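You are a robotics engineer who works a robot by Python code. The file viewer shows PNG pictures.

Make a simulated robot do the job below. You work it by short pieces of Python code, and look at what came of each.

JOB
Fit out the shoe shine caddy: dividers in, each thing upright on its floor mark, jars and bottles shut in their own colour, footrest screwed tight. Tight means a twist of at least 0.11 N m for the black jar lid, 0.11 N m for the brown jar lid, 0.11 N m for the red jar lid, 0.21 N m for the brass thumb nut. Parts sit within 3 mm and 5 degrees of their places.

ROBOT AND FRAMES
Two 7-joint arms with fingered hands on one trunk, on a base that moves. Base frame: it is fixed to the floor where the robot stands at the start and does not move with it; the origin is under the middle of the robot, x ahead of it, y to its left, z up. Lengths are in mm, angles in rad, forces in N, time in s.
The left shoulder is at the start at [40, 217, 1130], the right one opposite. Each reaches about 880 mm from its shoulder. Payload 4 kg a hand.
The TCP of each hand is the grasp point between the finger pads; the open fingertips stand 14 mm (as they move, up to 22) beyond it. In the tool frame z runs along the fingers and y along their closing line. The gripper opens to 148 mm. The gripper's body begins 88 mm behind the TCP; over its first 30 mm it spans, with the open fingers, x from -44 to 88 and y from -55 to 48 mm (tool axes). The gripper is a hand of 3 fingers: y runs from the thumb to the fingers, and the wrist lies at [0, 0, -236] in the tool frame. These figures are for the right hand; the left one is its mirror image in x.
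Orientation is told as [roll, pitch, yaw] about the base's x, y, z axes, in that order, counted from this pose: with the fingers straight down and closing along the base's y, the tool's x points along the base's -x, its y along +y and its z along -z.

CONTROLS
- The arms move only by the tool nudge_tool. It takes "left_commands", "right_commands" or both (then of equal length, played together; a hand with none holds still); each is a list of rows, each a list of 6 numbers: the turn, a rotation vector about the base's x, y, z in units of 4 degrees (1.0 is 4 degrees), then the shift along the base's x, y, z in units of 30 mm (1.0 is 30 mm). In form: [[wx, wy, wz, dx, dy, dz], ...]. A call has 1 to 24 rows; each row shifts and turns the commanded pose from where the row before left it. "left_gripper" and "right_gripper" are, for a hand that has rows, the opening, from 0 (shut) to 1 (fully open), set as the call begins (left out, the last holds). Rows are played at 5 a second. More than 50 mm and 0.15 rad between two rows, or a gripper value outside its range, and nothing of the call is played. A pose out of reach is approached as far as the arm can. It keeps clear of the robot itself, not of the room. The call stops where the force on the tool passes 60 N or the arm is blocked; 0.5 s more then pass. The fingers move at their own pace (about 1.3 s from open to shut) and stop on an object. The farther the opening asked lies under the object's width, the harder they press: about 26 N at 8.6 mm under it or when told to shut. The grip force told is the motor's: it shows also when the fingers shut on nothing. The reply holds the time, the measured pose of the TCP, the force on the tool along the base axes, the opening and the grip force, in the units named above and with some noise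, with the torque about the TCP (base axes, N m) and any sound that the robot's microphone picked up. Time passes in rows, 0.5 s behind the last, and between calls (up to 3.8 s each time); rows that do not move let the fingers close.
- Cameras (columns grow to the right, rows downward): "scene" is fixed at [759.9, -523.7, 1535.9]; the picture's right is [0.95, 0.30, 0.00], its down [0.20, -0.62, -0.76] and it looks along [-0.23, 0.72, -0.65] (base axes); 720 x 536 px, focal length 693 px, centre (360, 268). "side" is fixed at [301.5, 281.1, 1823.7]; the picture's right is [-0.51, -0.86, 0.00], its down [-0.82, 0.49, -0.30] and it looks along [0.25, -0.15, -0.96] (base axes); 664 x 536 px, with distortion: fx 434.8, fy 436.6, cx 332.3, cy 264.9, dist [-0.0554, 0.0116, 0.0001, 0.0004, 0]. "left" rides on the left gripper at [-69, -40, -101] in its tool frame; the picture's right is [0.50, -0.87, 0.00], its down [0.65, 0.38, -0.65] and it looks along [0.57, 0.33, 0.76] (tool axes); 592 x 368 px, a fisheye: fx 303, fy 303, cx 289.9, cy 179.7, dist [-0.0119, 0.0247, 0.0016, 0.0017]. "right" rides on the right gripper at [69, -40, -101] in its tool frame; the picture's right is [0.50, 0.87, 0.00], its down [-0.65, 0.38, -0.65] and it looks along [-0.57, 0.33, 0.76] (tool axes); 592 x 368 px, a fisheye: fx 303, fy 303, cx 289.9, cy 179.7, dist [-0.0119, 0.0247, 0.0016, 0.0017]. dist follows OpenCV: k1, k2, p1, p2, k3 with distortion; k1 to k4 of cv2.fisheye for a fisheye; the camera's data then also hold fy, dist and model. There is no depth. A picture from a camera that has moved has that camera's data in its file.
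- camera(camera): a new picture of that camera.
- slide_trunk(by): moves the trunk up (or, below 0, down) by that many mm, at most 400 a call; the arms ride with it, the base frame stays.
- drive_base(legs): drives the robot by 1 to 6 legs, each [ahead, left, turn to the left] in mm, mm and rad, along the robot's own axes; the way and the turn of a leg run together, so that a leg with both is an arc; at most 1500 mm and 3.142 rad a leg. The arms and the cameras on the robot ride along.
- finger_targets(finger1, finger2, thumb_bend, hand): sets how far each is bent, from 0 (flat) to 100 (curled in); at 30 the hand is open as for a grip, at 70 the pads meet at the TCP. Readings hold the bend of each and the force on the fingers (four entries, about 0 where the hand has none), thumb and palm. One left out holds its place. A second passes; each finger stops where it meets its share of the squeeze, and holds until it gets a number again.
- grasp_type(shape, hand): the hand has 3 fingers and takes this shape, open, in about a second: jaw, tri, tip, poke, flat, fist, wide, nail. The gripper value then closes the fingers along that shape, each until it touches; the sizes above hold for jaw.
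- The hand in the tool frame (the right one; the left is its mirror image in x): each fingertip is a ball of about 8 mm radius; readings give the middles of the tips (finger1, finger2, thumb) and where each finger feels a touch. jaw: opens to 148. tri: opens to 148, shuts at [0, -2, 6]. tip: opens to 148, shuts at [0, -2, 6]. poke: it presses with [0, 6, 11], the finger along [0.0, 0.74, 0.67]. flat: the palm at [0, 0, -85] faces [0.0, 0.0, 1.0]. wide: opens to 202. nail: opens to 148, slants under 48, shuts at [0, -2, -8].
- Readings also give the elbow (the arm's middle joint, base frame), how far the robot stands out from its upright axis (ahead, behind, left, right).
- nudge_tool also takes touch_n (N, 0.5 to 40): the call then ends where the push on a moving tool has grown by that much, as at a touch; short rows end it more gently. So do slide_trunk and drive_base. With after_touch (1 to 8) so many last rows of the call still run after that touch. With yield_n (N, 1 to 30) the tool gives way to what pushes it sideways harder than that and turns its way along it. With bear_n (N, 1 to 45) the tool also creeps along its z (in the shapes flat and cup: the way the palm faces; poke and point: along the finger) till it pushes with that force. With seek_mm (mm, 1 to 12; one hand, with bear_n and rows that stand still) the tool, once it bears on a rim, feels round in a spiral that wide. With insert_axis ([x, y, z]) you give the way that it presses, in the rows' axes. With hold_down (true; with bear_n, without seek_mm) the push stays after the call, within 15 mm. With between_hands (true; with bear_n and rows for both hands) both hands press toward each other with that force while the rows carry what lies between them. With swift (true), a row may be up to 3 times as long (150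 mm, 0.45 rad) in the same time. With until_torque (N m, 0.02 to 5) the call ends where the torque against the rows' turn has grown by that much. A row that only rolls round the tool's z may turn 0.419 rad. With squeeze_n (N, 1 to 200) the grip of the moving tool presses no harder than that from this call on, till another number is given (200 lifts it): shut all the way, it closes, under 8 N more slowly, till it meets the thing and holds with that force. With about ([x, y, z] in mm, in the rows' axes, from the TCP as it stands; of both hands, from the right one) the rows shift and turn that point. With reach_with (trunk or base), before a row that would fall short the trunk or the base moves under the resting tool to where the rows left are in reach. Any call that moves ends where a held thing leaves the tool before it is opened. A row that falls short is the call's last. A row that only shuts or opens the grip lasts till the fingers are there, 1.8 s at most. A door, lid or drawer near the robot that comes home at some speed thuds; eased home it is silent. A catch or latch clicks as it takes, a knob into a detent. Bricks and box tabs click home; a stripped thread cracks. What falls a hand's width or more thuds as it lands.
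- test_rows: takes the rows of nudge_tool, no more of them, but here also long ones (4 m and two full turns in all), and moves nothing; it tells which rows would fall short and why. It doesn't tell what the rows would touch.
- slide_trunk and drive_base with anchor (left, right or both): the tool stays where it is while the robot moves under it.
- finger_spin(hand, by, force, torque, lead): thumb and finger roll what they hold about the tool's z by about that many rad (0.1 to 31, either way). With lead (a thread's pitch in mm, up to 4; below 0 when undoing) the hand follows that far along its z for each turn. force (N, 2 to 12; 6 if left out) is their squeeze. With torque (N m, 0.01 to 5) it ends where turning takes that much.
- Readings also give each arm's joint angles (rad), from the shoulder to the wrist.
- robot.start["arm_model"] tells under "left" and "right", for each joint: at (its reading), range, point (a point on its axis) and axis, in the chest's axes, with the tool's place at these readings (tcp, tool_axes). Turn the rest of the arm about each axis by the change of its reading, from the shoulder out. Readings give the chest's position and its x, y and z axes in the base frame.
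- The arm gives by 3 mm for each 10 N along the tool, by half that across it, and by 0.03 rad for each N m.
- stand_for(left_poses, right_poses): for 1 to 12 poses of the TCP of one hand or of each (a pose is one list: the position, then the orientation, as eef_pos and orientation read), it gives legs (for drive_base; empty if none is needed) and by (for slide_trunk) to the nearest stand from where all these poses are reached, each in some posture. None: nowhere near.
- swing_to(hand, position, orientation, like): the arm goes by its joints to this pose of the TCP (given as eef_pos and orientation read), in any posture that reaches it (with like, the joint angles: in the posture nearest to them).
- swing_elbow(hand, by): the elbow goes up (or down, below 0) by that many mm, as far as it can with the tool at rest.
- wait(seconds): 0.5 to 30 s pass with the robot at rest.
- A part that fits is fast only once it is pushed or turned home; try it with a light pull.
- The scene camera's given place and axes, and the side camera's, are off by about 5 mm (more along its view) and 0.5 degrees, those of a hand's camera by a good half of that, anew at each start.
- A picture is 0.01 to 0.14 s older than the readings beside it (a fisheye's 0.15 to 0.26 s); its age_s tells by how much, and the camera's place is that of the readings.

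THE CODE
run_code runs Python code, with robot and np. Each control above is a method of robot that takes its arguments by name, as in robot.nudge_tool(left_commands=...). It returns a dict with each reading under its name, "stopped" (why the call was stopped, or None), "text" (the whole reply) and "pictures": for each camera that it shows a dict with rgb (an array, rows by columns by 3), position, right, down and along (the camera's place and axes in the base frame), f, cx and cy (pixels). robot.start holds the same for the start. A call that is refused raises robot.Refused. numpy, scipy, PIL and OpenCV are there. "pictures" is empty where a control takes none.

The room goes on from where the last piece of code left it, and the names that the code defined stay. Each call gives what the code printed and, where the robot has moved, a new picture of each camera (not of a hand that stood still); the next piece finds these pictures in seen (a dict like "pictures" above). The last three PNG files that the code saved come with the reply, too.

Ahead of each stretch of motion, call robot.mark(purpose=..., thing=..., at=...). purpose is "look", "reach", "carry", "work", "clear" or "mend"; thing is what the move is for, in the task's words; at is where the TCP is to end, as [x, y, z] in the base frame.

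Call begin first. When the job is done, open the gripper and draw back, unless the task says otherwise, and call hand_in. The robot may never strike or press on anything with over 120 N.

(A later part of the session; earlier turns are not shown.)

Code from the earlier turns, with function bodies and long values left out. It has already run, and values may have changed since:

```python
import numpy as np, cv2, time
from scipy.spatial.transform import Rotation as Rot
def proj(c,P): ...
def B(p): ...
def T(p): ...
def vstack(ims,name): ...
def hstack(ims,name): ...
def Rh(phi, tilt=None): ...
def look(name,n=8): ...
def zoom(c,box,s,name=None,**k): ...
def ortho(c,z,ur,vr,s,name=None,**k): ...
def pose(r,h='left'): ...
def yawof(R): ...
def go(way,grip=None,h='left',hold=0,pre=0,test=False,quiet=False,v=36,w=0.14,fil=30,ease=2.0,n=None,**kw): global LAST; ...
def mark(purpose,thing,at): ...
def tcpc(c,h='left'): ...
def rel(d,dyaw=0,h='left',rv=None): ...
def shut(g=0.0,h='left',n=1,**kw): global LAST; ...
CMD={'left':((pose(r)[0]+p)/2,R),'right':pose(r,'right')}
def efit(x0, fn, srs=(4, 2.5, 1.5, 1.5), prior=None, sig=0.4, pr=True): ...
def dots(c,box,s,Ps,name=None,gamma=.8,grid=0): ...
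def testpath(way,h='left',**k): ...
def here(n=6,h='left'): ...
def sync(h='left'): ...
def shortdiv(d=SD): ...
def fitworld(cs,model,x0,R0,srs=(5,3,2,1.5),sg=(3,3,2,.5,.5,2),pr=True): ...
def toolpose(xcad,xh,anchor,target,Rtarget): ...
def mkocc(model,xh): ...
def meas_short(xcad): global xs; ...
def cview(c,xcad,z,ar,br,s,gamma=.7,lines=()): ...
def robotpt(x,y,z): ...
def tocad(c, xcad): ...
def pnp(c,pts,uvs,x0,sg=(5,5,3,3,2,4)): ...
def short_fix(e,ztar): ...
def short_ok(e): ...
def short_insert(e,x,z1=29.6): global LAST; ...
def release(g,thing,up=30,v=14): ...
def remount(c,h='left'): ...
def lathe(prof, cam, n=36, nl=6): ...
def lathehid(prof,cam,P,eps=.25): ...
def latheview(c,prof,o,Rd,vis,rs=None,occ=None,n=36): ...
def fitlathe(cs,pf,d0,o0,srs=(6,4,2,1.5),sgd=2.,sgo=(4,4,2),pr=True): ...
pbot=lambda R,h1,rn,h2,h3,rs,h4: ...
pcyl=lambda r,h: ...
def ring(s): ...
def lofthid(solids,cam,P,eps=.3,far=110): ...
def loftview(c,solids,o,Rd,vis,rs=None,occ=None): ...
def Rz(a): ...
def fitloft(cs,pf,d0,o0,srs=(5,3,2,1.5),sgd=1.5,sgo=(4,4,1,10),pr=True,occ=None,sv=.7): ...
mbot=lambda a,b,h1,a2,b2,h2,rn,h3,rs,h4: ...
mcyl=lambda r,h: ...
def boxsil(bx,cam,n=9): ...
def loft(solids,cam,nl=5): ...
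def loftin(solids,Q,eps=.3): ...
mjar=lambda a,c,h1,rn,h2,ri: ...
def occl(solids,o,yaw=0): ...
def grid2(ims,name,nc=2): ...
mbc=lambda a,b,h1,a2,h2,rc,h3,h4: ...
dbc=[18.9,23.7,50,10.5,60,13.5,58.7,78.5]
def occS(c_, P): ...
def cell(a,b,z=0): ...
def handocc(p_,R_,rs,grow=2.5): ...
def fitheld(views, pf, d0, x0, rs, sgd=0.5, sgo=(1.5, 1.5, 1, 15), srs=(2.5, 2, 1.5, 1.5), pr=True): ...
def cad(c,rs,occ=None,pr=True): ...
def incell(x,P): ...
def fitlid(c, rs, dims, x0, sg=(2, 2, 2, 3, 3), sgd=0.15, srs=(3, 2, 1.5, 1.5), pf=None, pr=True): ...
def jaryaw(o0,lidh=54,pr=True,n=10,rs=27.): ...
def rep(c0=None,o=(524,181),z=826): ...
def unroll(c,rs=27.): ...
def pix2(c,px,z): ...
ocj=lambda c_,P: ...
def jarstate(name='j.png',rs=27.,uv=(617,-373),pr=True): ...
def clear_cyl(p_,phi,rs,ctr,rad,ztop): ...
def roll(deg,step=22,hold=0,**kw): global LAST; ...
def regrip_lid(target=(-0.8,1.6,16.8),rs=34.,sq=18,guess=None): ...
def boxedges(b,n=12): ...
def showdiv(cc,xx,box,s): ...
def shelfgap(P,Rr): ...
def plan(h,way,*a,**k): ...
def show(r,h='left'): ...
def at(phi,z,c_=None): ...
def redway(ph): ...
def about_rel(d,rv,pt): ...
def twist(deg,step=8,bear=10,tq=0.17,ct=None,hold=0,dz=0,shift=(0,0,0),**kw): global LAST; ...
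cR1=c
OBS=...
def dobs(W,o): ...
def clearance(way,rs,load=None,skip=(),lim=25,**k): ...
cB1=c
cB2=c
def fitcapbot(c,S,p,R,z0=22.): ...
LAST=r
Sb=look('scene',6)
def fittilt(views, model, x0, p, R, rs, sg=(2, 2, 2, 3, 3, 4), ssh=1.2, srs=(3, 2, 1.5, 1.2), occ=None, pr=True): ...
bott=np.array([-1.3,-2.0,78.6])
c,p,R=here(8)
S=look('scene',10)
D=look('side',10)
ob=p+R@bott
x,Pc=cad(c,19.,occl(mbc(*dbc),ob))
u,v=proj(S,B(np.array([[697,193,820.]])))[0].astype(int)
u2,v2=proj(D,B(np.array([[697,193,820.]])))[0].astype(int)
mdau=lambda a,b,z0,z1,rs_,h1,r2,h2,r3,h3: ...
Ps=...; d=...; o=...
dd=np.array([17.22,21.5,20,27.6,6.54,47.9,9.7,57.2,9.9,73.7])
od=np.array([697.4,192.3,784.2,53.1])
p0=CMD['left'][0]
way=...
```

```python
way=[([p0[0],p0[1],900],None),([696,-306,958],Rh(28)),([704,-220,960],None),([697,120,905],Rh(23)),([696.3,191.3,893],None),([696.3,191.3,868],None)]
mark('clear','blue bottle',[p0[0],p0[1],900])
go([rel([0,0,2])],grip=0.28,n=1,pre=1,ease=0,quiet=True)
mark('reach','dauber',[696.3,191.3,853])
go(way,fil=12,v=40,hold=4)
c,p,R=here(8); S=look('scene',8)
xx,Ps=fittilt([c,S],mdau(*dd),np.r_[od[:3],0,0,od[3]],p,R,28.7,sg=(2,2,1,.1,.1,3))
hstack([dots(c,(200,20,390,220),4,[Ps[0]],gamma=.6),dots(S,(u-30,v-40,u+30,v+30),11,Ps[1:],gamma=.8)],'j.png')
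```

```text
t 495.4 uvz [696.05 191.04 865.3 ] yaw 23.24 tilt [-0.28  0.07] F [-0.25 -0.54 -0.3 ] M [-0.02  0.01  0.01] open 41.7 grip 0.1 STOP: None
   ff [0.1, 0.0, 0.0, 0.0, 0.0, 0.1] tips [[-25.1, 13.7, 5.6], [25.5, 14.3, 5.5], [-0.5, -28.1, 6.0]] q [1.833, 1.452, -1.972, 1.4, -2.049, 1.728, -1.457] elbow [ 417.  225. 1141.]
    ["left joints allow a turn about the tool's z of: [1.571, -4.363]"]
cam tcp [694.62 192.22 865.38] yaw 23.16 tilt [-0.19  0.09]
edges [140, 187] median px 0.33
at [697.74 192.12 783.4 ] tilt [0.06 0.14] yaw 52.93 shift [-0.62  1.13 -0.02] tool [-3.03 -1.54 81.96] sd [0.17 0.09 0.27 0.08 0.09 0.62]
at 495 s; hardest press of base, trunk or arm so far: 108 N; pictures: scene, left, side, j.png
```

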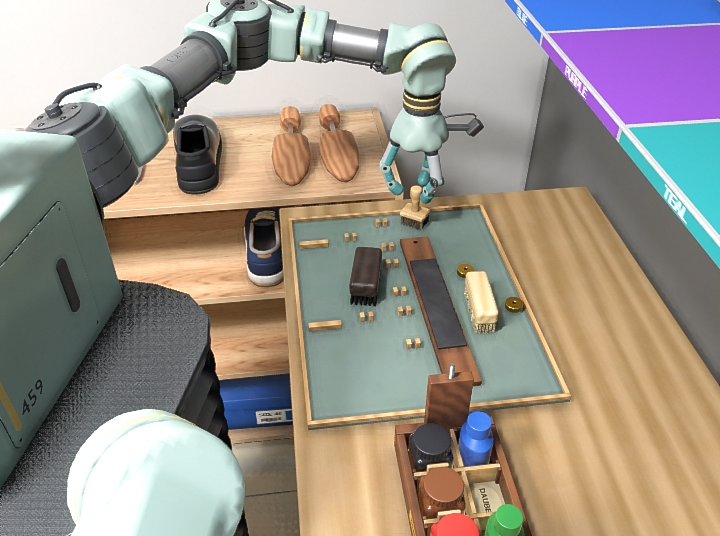

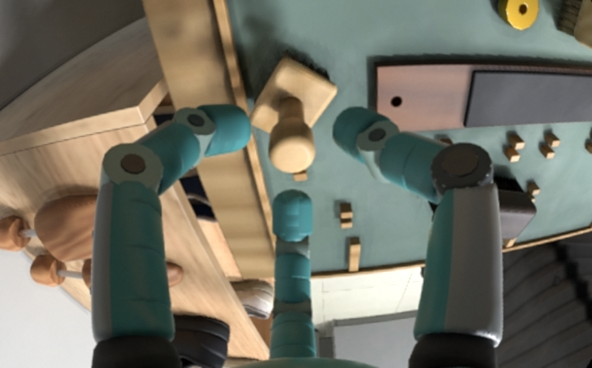

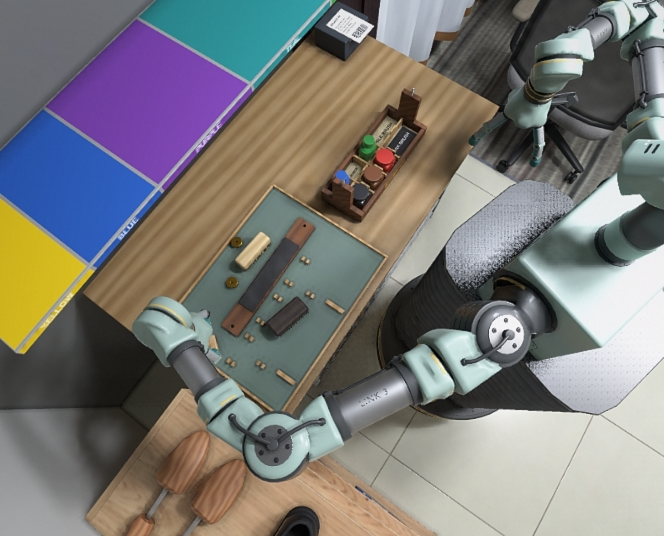

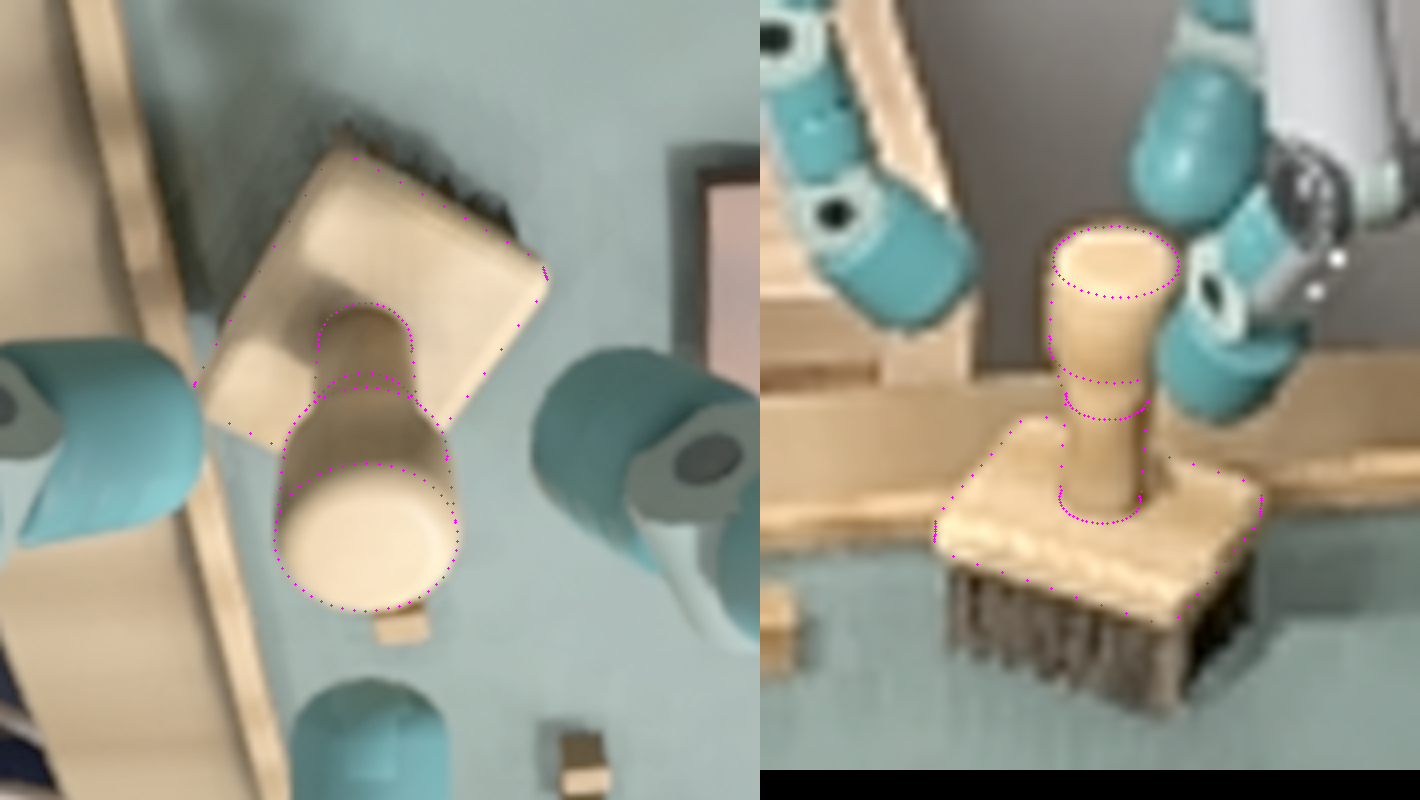

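```python
cDa=c
CMD['left']=((p+pose(LAST)[0])/2,R)
d_=R@np.array([-1.9,-1.4,0]); d_[2]=853.5-CMD['left'][0][2]
go([(CMD['left'][0]+d_,Rh(23))],grip=0.22,v=6,ease=1,hold=1,quiet=True)
shut(0,n=4,squeeze_n=18)
mark('carry','dauber',cell(30.6,56.7,69))
go([rel([0,-3,26])],v=12,ease=1,hold=2)
c,p,R=here(8); S=look('scene',8)
xx,Ps=fittilt([c,S],mdau(*dd),np.r_[p+[1,0,-68.5],0,0,od[3]],p,R,15.,sg=(2,2,2,3,3,6))
hstack([dots(c,(200,20,390,220),4,[Ps[0]],gamma=.6),dots(S,(u-30,v-50,u+30,v+20),11,Ps[1:],gamma=.8)],'j.png')
```

```text
t 498.9 uvz [698.3  190.43 856.  ] yaw 22.61 tilt [0.21 0.09] F [-1.29 -0.17  0.8 ] M [ 0.01 -0.    0.03] open 18.4 grip 16.1 STOP: None
   ff [12.9, 13.6, 0.0, 0.0, 13.1, 0.1] tips [[-12.1, 7.3, 5.1], [14.0, 8.5, 4.7], [0.2, -15.9, 5.1]] q [1.799, 1.447, -1.974, 1.391, -2.019, 1.672, -1.445] elbow [ 422.  223. 1138.]
    ["left joints allow a turn about the tool's z of: [1.571, -4.363]", 'left_touch: [[-6.5, 5.3, 4.7], [10.2, 5.8, 5.9], [0.3, -9.7, 4.4]]']
t 500.2 uvz [699.37 187.5  883.  ] yaw 22.56 tilt [0.23 0.03] F [-0.28  0.57  0.1 ] M [ 0.01 -0.   -0.02] open 18.2 grip 17.8 STOP: None
   ff [14.6, 15.9, 0.0, 0.0, 15.4, 0.0] tips [[-12.1, 7.3, 5.1], [14.0, 8.5, 4.7], [0.2, -15.9, 5.1]] q [1.857, 1.454, -1.948, 1.41, -2.08, 1.782, -1.48] elbow [ 418.  227. 1145.]
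    ["left joints allow a turn about the tool's z of: [1.571, -4.363]", 'left_touch: [[-7.6, 5.3, 4.8], [10.0, 5.8, 6.2], [0.1, -9.7, 4.1]]']
cam tcp [697.34 188.57 881.59] yaw 22.69 tilt [0.23 0.04]
edges [93, 145] median px 0.25
at [699.4  189.14 812.29] tilt [ 1.12 -1.06] yaw 52.09 shift [-1.49 -0.55 -1.25] tool [-1.84 -0.2  69.3 ] sd [0.23 0.12 0.35 0.12 0.31 0.61]
at 500 s; hardest press of base, trunk or arm so far: 108 N; pictures: scene, left, side, j.png
```

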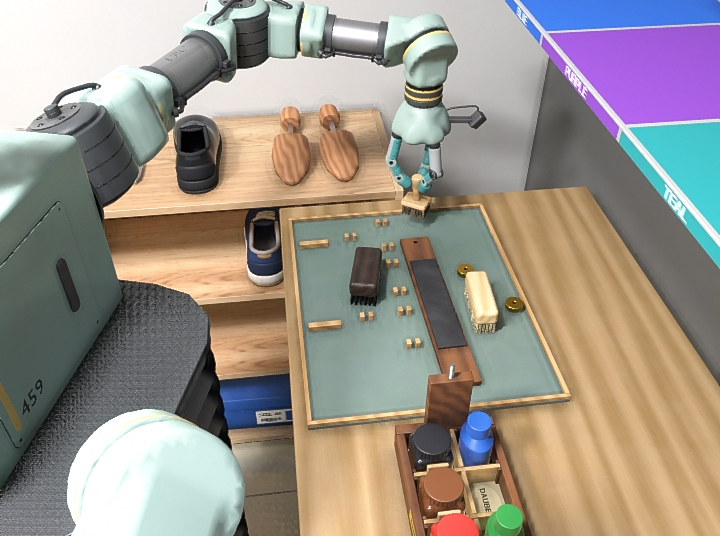

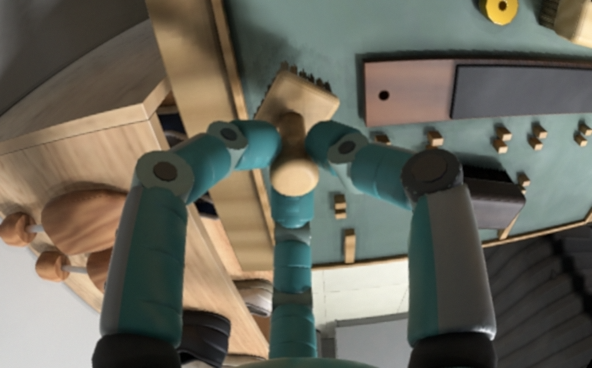

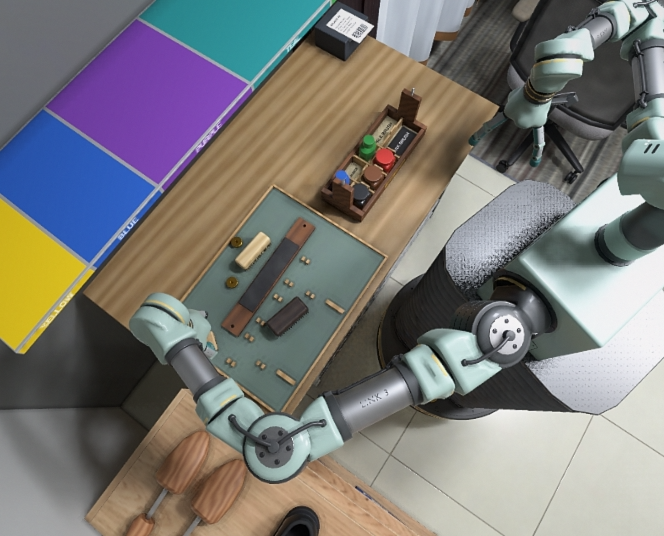

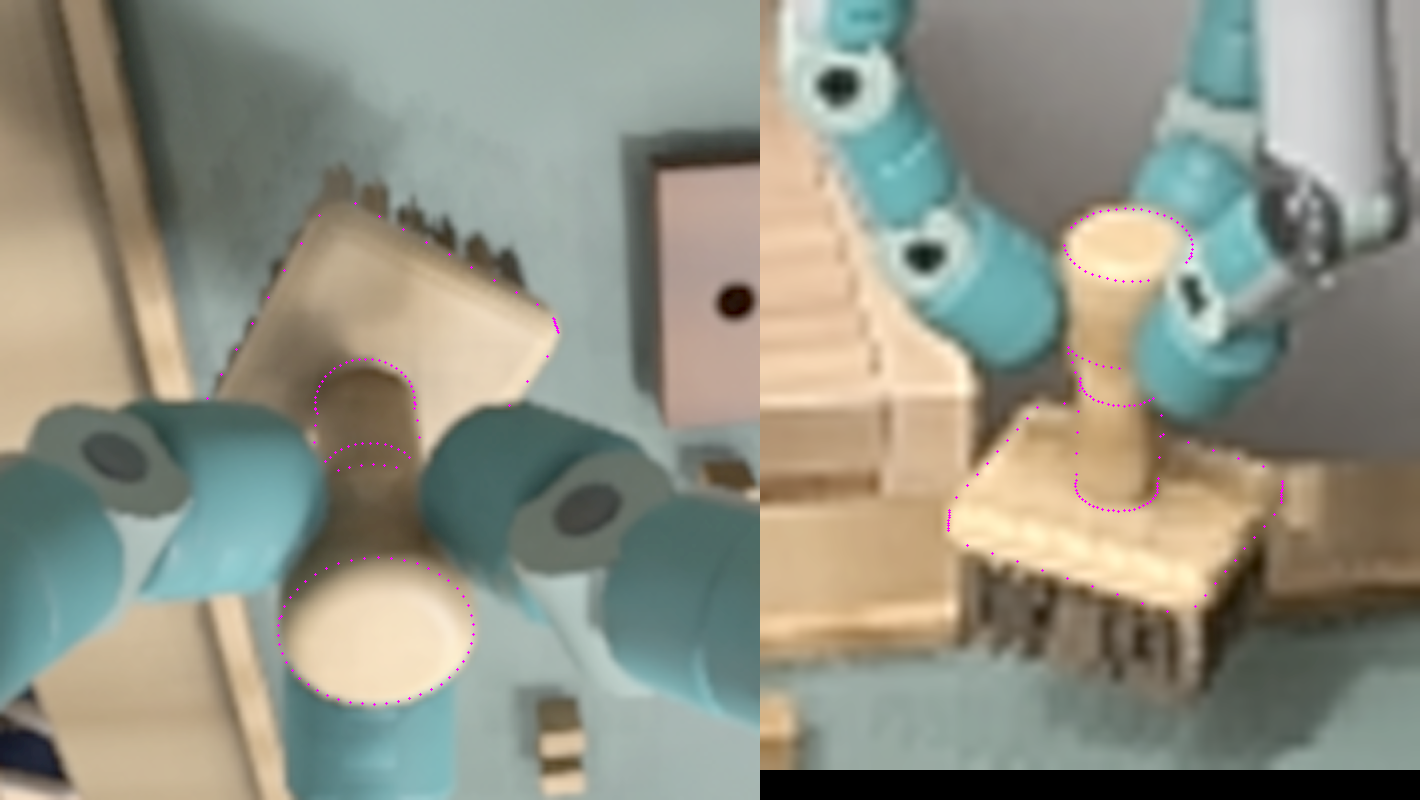

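```python
cDb=c
def hold_R(Robj,R,Rwant,f=1.0):
    # hand orientation that brings a held thing from Robj to Rwant
    return Rwant@Robj.T@R
def Robj(x,f=1.): return Rot.from_rotvec([x[3]*f,x[4]*f,0],degrees=True).as_matrix()@Rz(x[5])
daut=R.T@(xx[:3]-p)
Rd_=hold_R(Robj(xx,.7),R,Rz(-0.33)); ph=cell(30.6,56.7,0)-Rd_@daut; ph[2]=903; print(yawof(Rd_),np.degrees(Rd_[:2,2]),ph)
OBS.pop('dknob');OBS.pop('dblock')
CMD['left']=((p+pose(LAST)[0])/2,R)
way=[([703,120,915],None),([716,-220,962],Rd_),([712,-335,962],None),([ph[0],ph[1],950],None),(ph,None)]
load=np.array([[x_,y_,z,10.] for x_ in (-14,14) for y_ in (-14,14) for z in (45,60)])
clearance(way,15,load=load,fil=14); testpath(way)
go(way,fil=14,v=40,hold=4)
c,p,R=here(8); S=look('scene',8)
ob=p+R@daut
x,Pc=cad(c,15.,occl(mdau(*dd)+[{'box':(17,21,0,20,1)}],ob))
xx,Ps=fittilt([c,S],mdau(*dd),np.r_[ob,0,0,-0.3],p,R,15.,sg=(2,2,2,2,2,4))
print('dauber in caddy',incell(x,xx),incell(x,ob))
u,v=proj(S,B(np.array([[673,-373,860.]])))[0].astype(int)
hstack([dots(c,(200,20,390,200),4,[Ps[0],Pc],gamma=.6),dots(S,(u-45,v-50,u+45,v+55),7,Ps[1:],gamma=.7)],'j.png')
```

```text
-29.7268800452068 [-0.9  -0.05] [ 672.26 -372.13  903.  ]
shelf 84 {'postL': (15.9, [714.0, -277.0, 962.0]), 'green': (19.5, [672.0, -372.0, 921.0]), 'greenb': (9.0, [672.0, -372.0, 909.0]), 'brown': (2.4, [672.0, -372.0, 909.0]), 'blue': (17.0, [688.0, -357.0, 955.0]), 'blueb': (6.6, [672.0, -372.0, 905.0])}
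6 every row is in reach
t 505.4 uvz [ 672.05 -373.19  902.  ] yaw -29.53 tilt [-1.06  0.34] F [ 0.67  0.02 -0.6 ] M [-0.02  0.01 -0.01] open 18.2 grip 18.1 STOP: None
   ff [14.5, 15.7, 0.1, 0.1, 15.2, 0.0] tips [[-12.1, 7.3, 5.1], [14.0, 8.5, 4.7], [0.2, -15.9, 5.1]] q [1.709, 0.36, -1.778, 1.525, -1.943, 1.709, -1.166] elbow [ 609. -101. 1178.]
    ["left joints allow a turn about the tool's z of: [1.745, -4.712]", 'left_touch: [[-8.5, 4.8, 5.0], [10.0, 5.7, 5.3], [-0.5, -9.9, 4.8]]']
cam tcp [ 671.49 -372.05  902.36] yaw -29.50 tilt [-1.   0.2]
edges [149] median px 0.32
caddy [ 640.88 -429.55  792.1    -0.13   -0.07   -0.54] sd [0.11 0.11 0.17 0.11 0.11 0.07]
edges [98, 44] median px 0.19
at [ 670.55 -371.66  834.26] tilt [2.17 1.37] yaw 2.57 shift [-0.51  0.4   0.99] tool [-0.14  0.26 68.11] sd [0.15 0.14 0.29 0.18 0.15 0.38]
dauber in caddy [29.17 58.08 42.25] [30.42 56.86 41.03]
at 505 s; hardest press of base, trunk or arm so far: 108 N; pictures: scene, left, side, j.png
```

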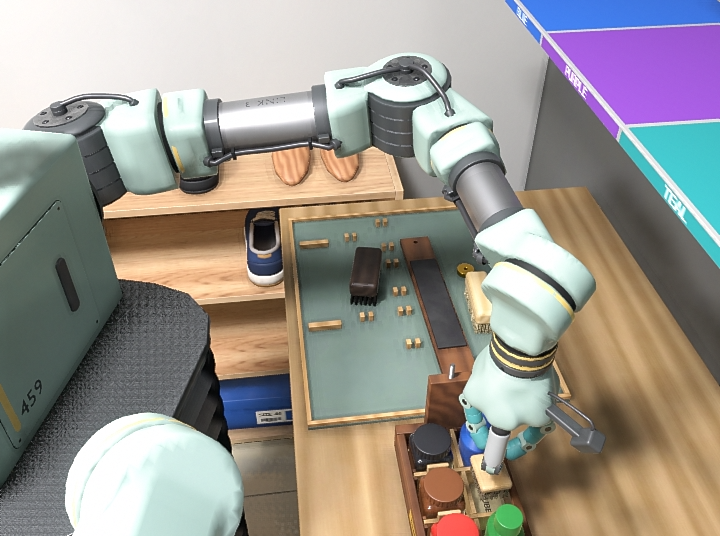

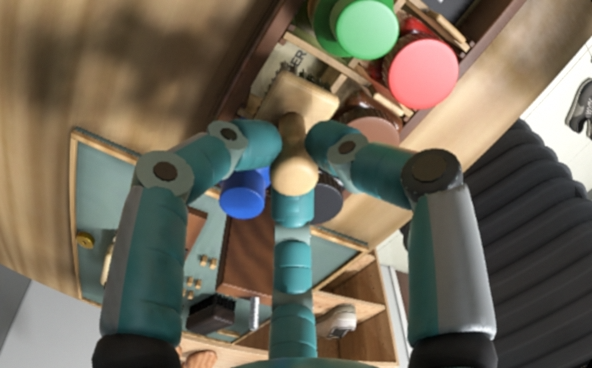

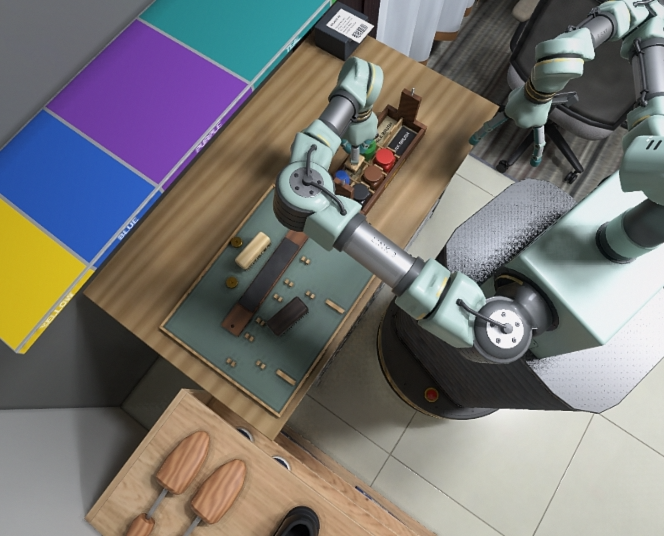

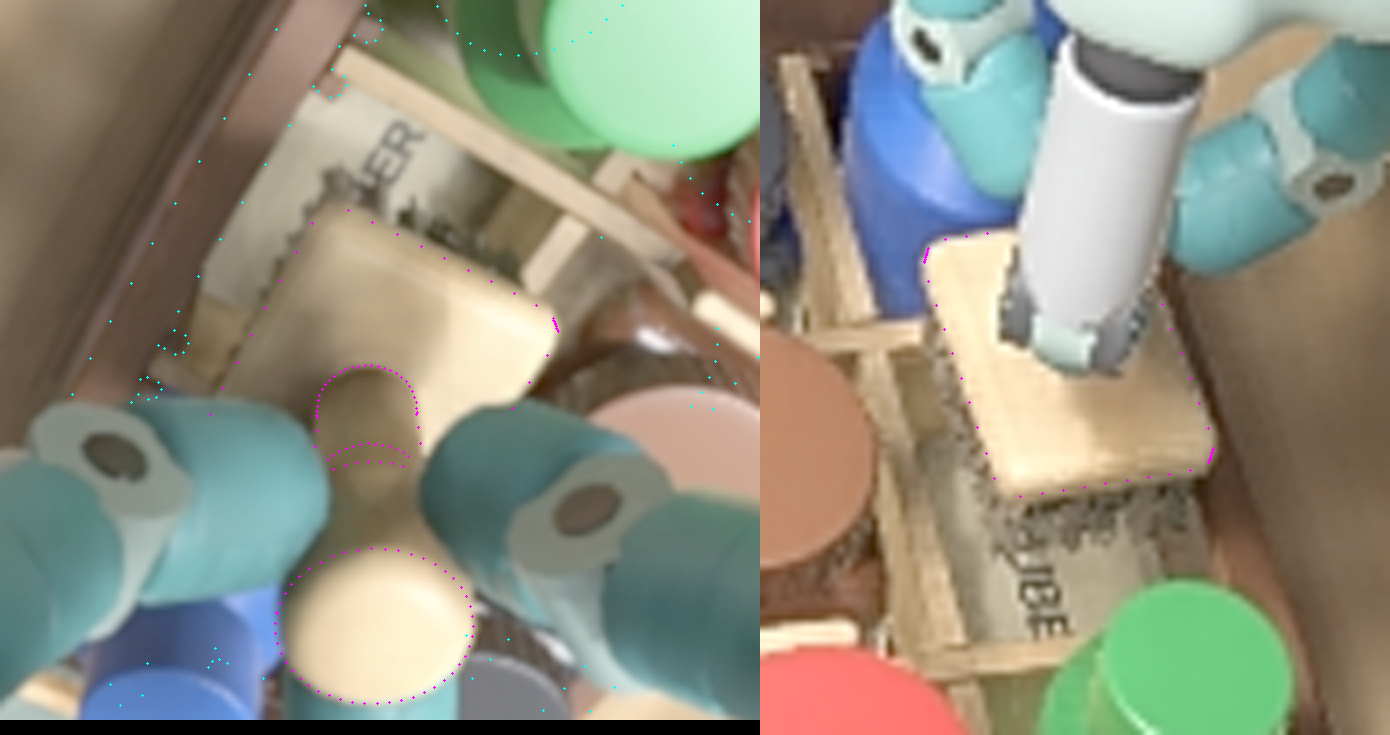

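```python
CMD['left']=((p+pose(LAST)[0])/2,R); daut=np.array([-1.0,0,68.7])
a_=about_rel([0.4,-0.3,-5],[-0.6,-0.5,-1.2],daut)
way=[a_,(a_[0]+[0,0,-32.5],None)]
clearance([a_,(a_[0]+[0,0,-37],None)],15); clearance([a_,(a_[0]+[0,0,-37],None)],22)
go(way,v=7,fil=1,ease=1,touch_n=2.5,hold=2)
c,p,R=here(8); S=look('scene',8)
ob=p+R@daut
x,Pc=cad(c,15.,occl(mdau(*dd)+[{'box':(17,21,0,20,1)}],ob))
xx,Ps=fittilt([c,S],mdau(*dd),np.r_[ob,0,0,-0.3],p,R,15.,sg=(2,2,2,1,1,4))
print('dauber in caddy',incell(x,xx),incell(x,ob))
hstack([ortho(c,ob[2]+26,(635,710),(-411,-336),9,gamma=.7),ortho(S,ob[2]+26,(635,710),(-411,-336),9,gamma=.8)],'j.png')
```

```text
shelf 134 {'green': (13.7, [672.0, -372.0, 860.0]), 'greenb': (10.6, [672.0, -372.0, 860.0]), 'black': (23.9, [672.0, -372.0, 860.0]), 'brown': (16.6, [672.0, -372.0, 860.0]), 'blue': (11.1, [672.0, -372.0, 860.0]), 'blueb': (12.1, [672.0, -372.0, 860.0])}
shelf 134 {'green': (11.5, [672.0, -372.0, 860.0]), 'greenb': (7.3, [672.0, -372.0, 860.0]), 'black': (18.6, [672.0, -372.0, 860.0]), 'brown': (15.3, [672.0, -372.0, 860.0]), 'red': (19.9, [672.0, -372.0, 860.0]), 'blue': (9.0, [672.0, -372.0, 860.0]), 'blueb': (8.2, [672.0, -372.0, 860.0])}
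t 507.6 uvz [ 673.35 -373.24  866.2 ] yaw -30.96 tilt [-0.27 -0.44] F [ 1.17 -0.1   0.4 ] M [-0.02 -0.02 -0.02] open 19.0 grip 18.1 STOP: None
   ff [14.3, 16.2, 0.0, 0.0, 16.3, 0.0] tips [[-12.1, 7.3, 5.1], [14.0, 8.5, 4.7], [0.2, -15.9, 5.1]] q [1.642, 0.368, -1.792, 1.539, -1.984, 1.634, -1.143] elbow [ 608. -101. 1155.]
    ["left joints allow a turn about the tool's z of: [1.92, -4.538]", 'left_touch: [[-8.5, 5.8, 4.6], [10.1, 5.5, 5.3], [0.0, -10.1, 4.2]]']
cam tcp [ 672.06 -370.96  865.37] yaw -30.95 tilt [-0.35 -0.55]
edges [131] median px 0.35
caddy [ 640.58 -429.68  792.35   -0.16   -0.21   -0.49] sd [0.1  0.11 0.13 0.07 0.09 0.07]
edges [96, 54] median px 0.22
at [ 671.54 -371.73  796.64] tilt [0.74 0.7 ] yaw 0.66 shift [0.41 1.41 0.54] tool [ 0.02 -0.14 68.75] sd [0.18 0.15 0.28 0.15 0.15 0.53]
dauber in caddy [30.48 58.21  4.33] [31.43 57.81  4.37]
at 508 s; hardest press of base, trunk or arm so far: 108 N; pictures: scene, left, side, j.png
```

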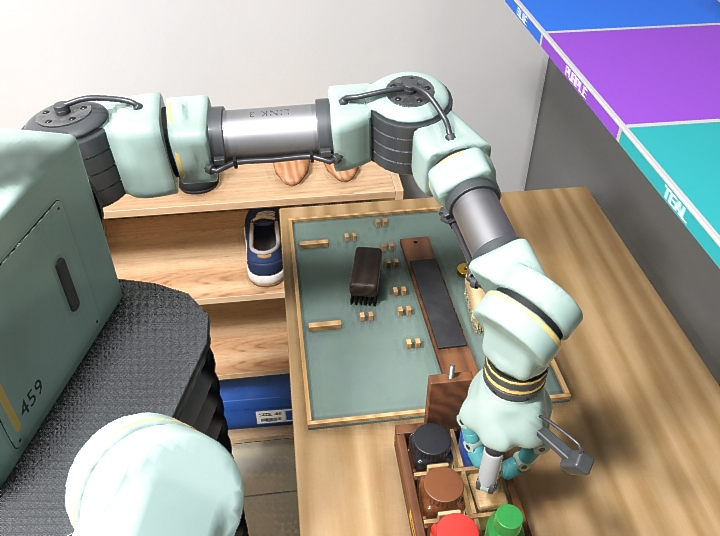

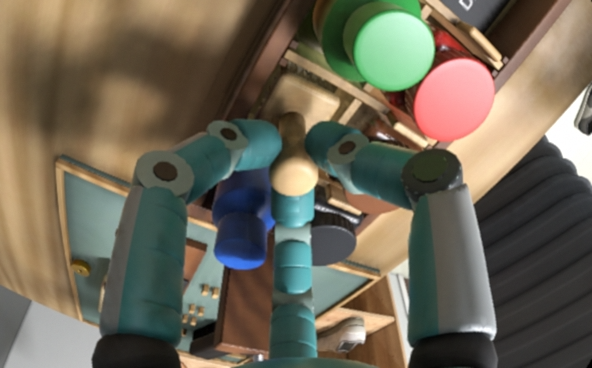

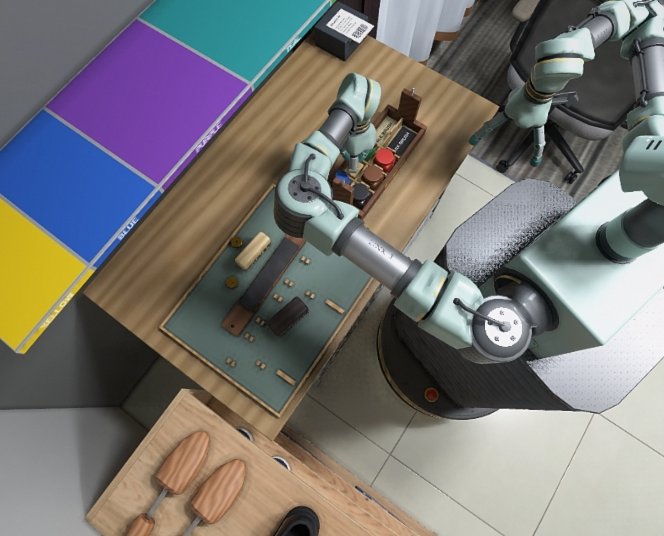

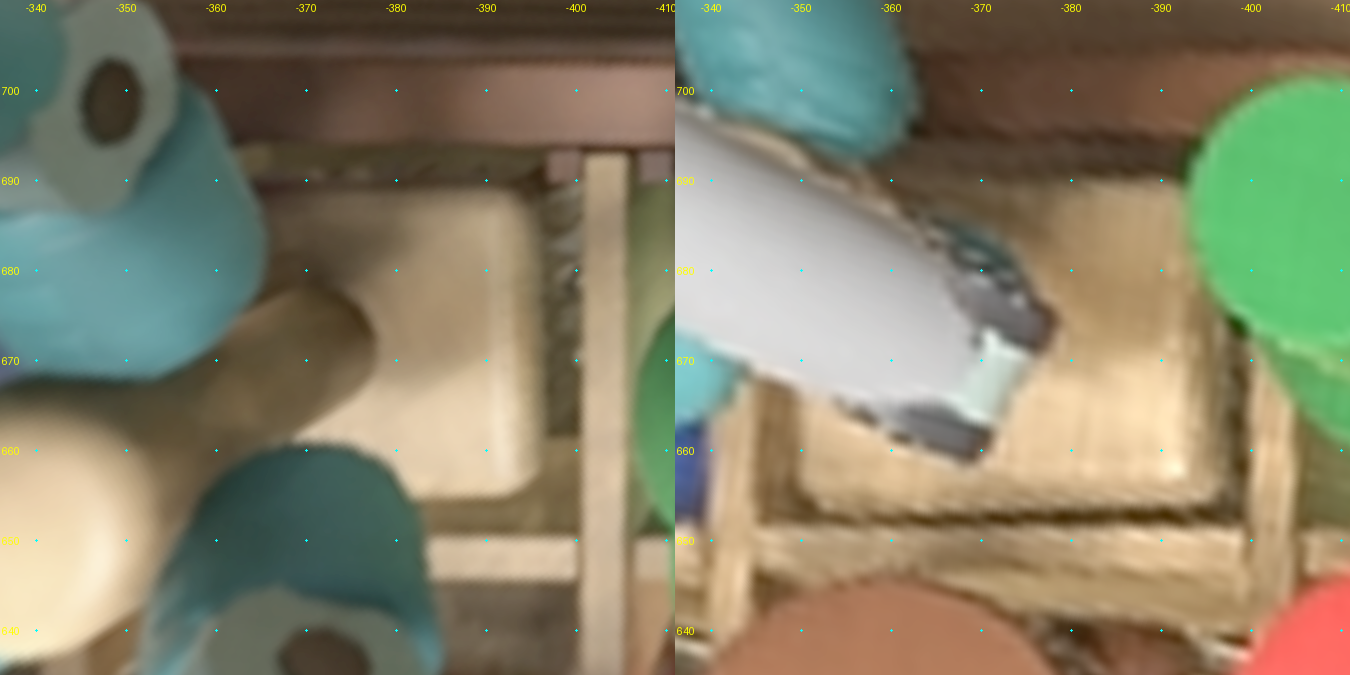

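```python
go([rel([0,-0.6,-1.5]),rel([0,-0.6,-7])],v=1.5,fil=0,ease=0,touch_n=1.5)
c,p,R=here(8); S=look('scene',10); D=look('side',10)
ob=p+R@daut; x,Pc=cad(c,15.,occl(mdau(*dd)+[{'box':(17,21,0,20,1)}],ob)); print(incell(x,ob))
def crop(cam,P,w,h,s,**k):
    u,v=proj(cam,B(np.array([P],float)))[0].astype(int); return zoom(cam,(u-w,v-h,u+w,v+h),s,**k)
hstack([crop(S,[587,33,810],30,40,11,gamma=.55,grid=0),crop(Sb,[748,-48,810],30,40,11,gamma=1,grid=0)],'j.png')
hstack([crop(D,[587,33,810],30,30,11,gamma=.55,grid=0),crop(D,[748,-48,810],30,30,11,gamma=1,grid=0)],'k.png')
```

```text
t 508.8 uvz [ 672.44 -372.82  862.6 ] yaw -30.96 tilt [-0.27 -0.44] F [ 1.31 -0.5   1.2 ] M [-0.01 -0.    0.01] open 19.0 grip 18.1 STOP: stopped in row 4 (left hand): the force on the tool changed by as much as was asked; the commanded pose now lies on the row's line, as far along as the tool got
   ff [14.7, 16.2, 0.0, 0.0, 16.6, 0.0] tips [[-12.1, 7.3, 5.1], [14.0, 8.5, 4.7], [0.2, -15.9, 5.1]] q [1.639, 0.368, -1.792, 1.539, -1.986, 1.632, -1.141] elbow [ 608. -100. 1155.]
    ["left joints allow a turn about the tool's z of: [1.92, -4.538]", 'left_touch: [[-7.8, 5.4, 4.3], [9.8, 5.4, 4.5], [0.0, -10.4, 5.3]]']
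cam tcp [ 672.11 -371.71  864.2 ] yaw -31.01 tilt [-0.33 -0.52]
edges [136] median px 0.41
caddy [ 641.23 -430.3   793.18    0.04   -0.11   -0.67] sd [0.12 0.11 0.15 0.08 0.09 0.06]
[30.67 57.82  2.22]
at 509 s; hardest press of base, trunk or arm so far: 108 N; pictures: scene, side, j.png, k.png
```

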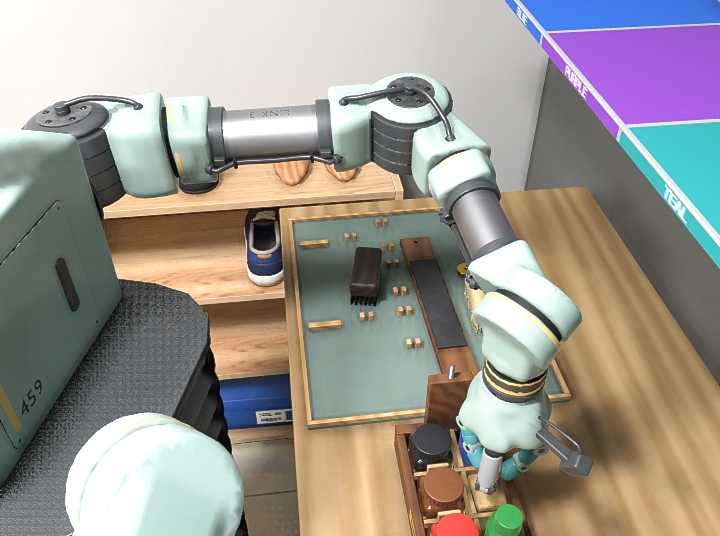

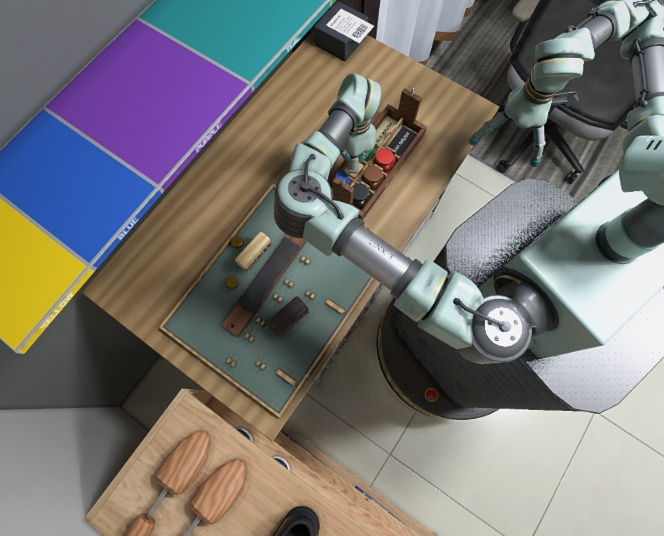

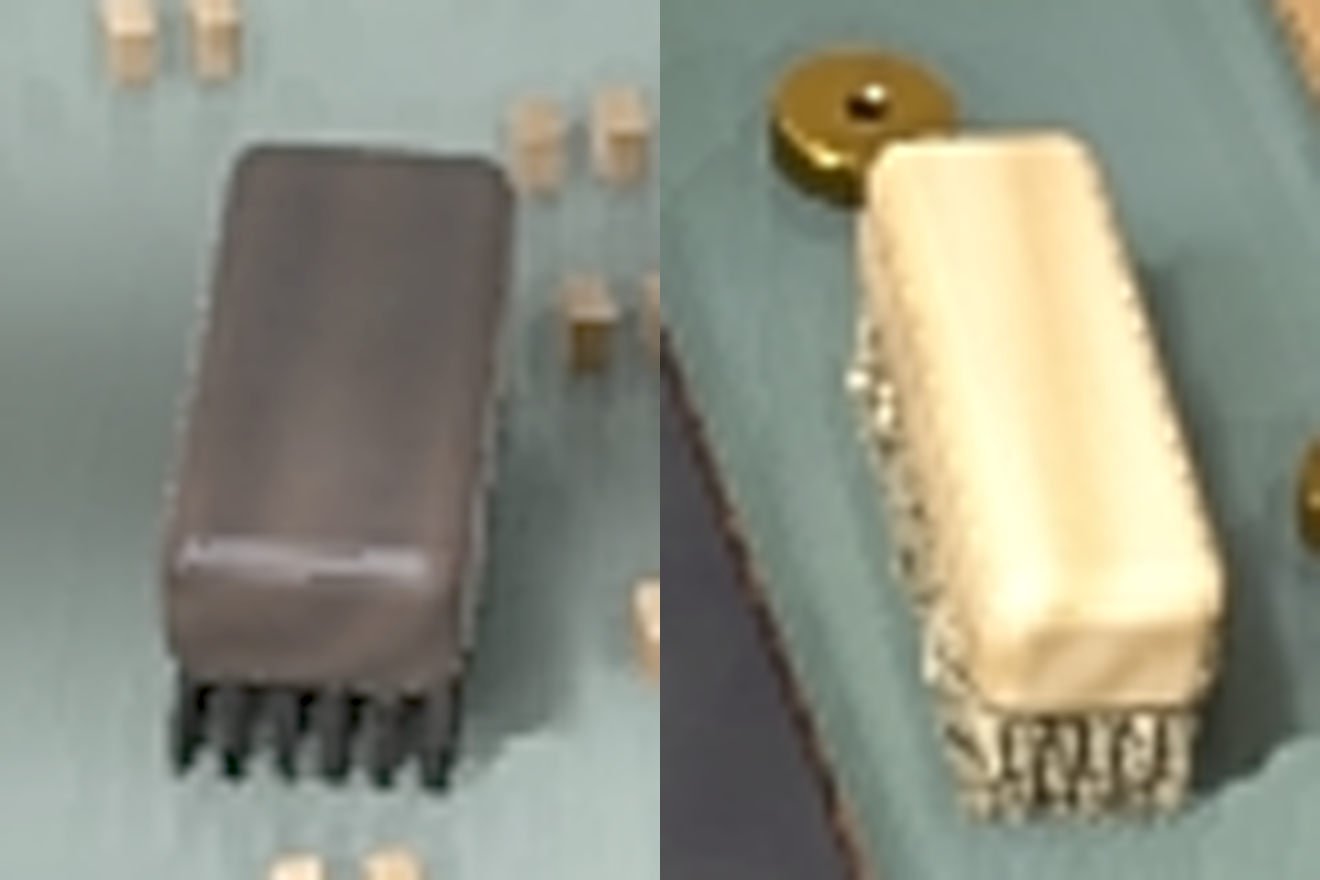

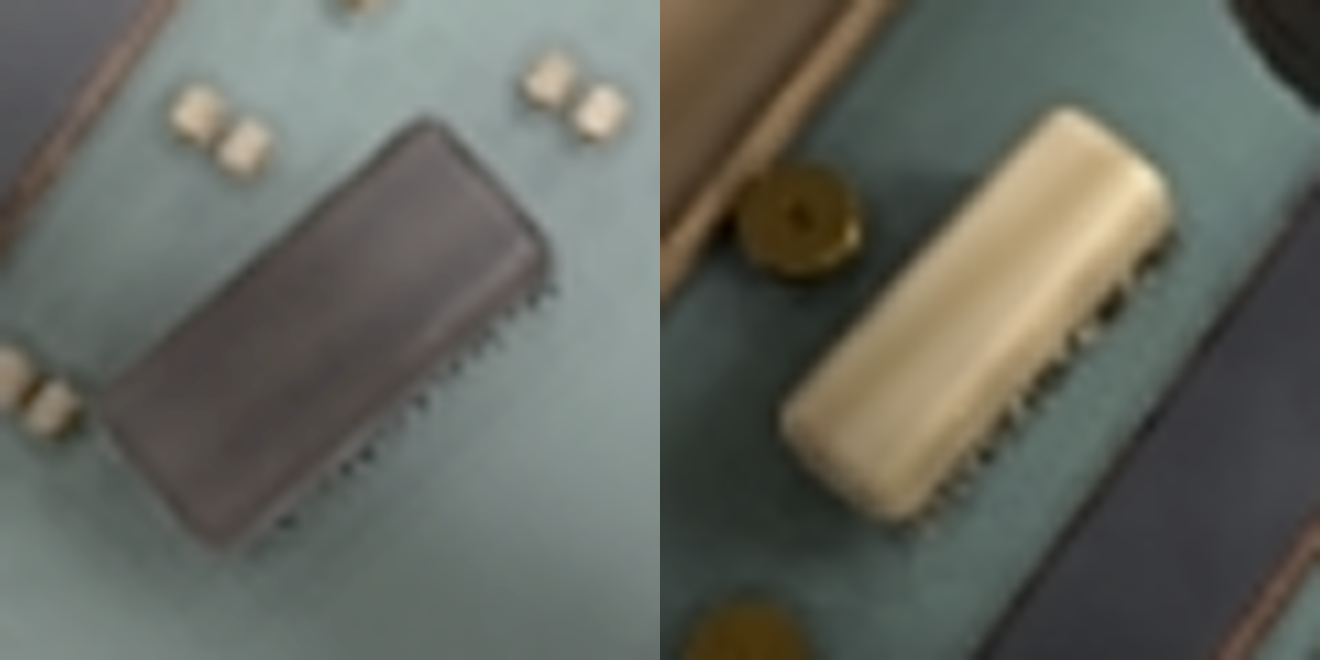

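```python
def rbox_sil(cam,h,r,zc,cam0=None):
    # silhouette of a box with half sizes h, edge radius r, middle at height zc; topology taken from cam0
    hi=np.array(h)-r; C=np.array([0,0,zc]); P=[];Dd=[];Nn=[]
    for ax in range(3):
        j,k=[i for i in range(3) if i!=ax]; n=max(3,int(h[ax]//1000)+(24,40,5)[ax]//(2 if ax==0 else 1))
        for sj in (-1,1):
            for sk in (-1,1):
                e=np.array([sj*hi[j],sk*hi[k]]); d=(cam-C)[[j,k]]-e; L=np.linalg.norm(d); a0=np.arctan2(d[1],d[0]); da=np.arccos(min(r/L,1))
                for s_ in (-1,1):
                    nn=np.array([np.cos(a0+s_*da),np.sin(a0+s_*da)]); t=np.linspace(-1,1,n)*hi[ax]
                    Q=np.zeros((n,3)); Q[:,ax]=t; Q[:,j]=e[0]+r*nn[0]; Q[:,k]=e[1]+r*nn[1]; dv=np.zeros((n,3)); dv[:,ax]=1
                    P.append(Q+C); Dd.append(dv); Nn+= [nn[0]*sj>=0 and nn[1]*sk>=0]*n
    return np.concatenate(P),np.concatenate(Dd),np.array(Nn)
def fitbrush(views,x0,d0,sg=(4,4,.3,.05,.05,8),sgd=2,ssh=.7,srs=(5,3,2,1.5),pr=True,zmin=None):
    # views: (cam,occ); x: origin, tilt, yaw; d: half width, half length, z0, z1, edge radius
    X0=np.r_[x0,d0,np.zeros(3*len(views))]; ss=np.repeat(np.broadcast_to(ssh,len(views)),3)
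    def f(x,vis):
        Rc=Rot.from_rotvec([x[3],x[4],0],degrees=True).as_matrix()@Rz(x[5]); a,b,z0,z1,r=x[6:11]; o=[]
        for j,(c_,occ) in enumerate(views):
            og=x[:3]+x[11+3*j:14+3*j]; P,Dv,ok=rbox_sil(Rc.T@(T(c_['position'])-og),(a,b,(z1-z0)/2),r,(z0+z1)/2); Pw=og+P@Rc.T; v=None
            if vis:
                v=ok.copy()
                if occ is not None: v&=~occ(c_,Pw)
                if zmin is not None: v&=P[:,2]>zmin
            o.append((c_,Pw,Dv@Rc.T,v))
        return o
    x,sd=efit(X0,f,srs=srs,prior=lambda x:(x-X0)/np.r_[sg,np.broadcast_to(sgd,5),ss],pr=pr)
    if pr: print('at',x[:3],'tilt',x[3:5],'yaw',x[5].round(2),'dims',x[6:11],'sd',sd[:11],'shifts',x[11:].round(1))
    return x,[q[1][q[3]] for q in f(x,True)]
def hv(c_,rs): p_,R_=tcpc(c_); return (c_,handocc(p_,R_,rs,grow=1.5))
def cdots(cam,P,w,h,s,Ps,**k):
    u,v=proj(cam,B(np.array([P],float)))[0].astype(int); return dots(cam,(max(u-w,0),max(v-h,0),u+w,v+h),s,Ps,**k)
xD,PD=fitbrush([(S,None),(D,None),hv(cB1,33.),hv(cDb,15.)],[587,33,784.2,0,0,-14],[21,46,20,42,5])
xP,PP=fitbrush([(Sb,None),(D,None),hv(cR1,34.)],[748,-48,784.2,0,0,-4],[16,46,20,42,5])
hstack([cdots(S,[587,33,810],25,36,9,[PD[0]],gamma=.55),cdots(D,[587,33,810],28,28,9,[PD[1]],gamma=.55),cdots(cDb,[587,33,810],45,45,6,[PD[3]],gamma=.55)],'j.png')
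hstack([cdots(Sb,[748,-48,810],25,36,9,[PP[0]]),cdots(D,[748,-48,810],28,28,9,[PP[1]]),cdots(cR1,[748,-48,810],60,45,5,[PP[2]])],'k.png')
```

```text
edges [113, 98, 78, 55] median px 0.16
at [587.41  34.99 784.21] tilt [-0.03  0.02] yaw -13.33 dims [21.42 47.95 17.52 44.78  5.74] sd [0.44 0.43 0.29 0.05 0.05 0.15 0.12 0.22 0.61 0.58 0.77] shifts [ 0.5  0.3 -0.2 -0.4 -0.4  0.4 -0.2  0.2 -0.3  0.2 -0.   0.2]
edges [109, 114, 37] median px 0.16
at [752.58 -47.89 784.27] tilt [-0.02 -0.  ] yaw -4.04 dims [15.94 47.68 20.01 45.13  5.11] sd [0.45 0.55 0.29 0.05 0.05 0.18 0.26 0.35 0.79 0.72 1.2 ] shifts [-0.3  0.4 -0.2 -0.4 -0.5  0.1  0.8  0.1  0.5]
at 509 s; hardest press of base, trunk or arm so far: 108 N; pictures: j.png, k.png
```

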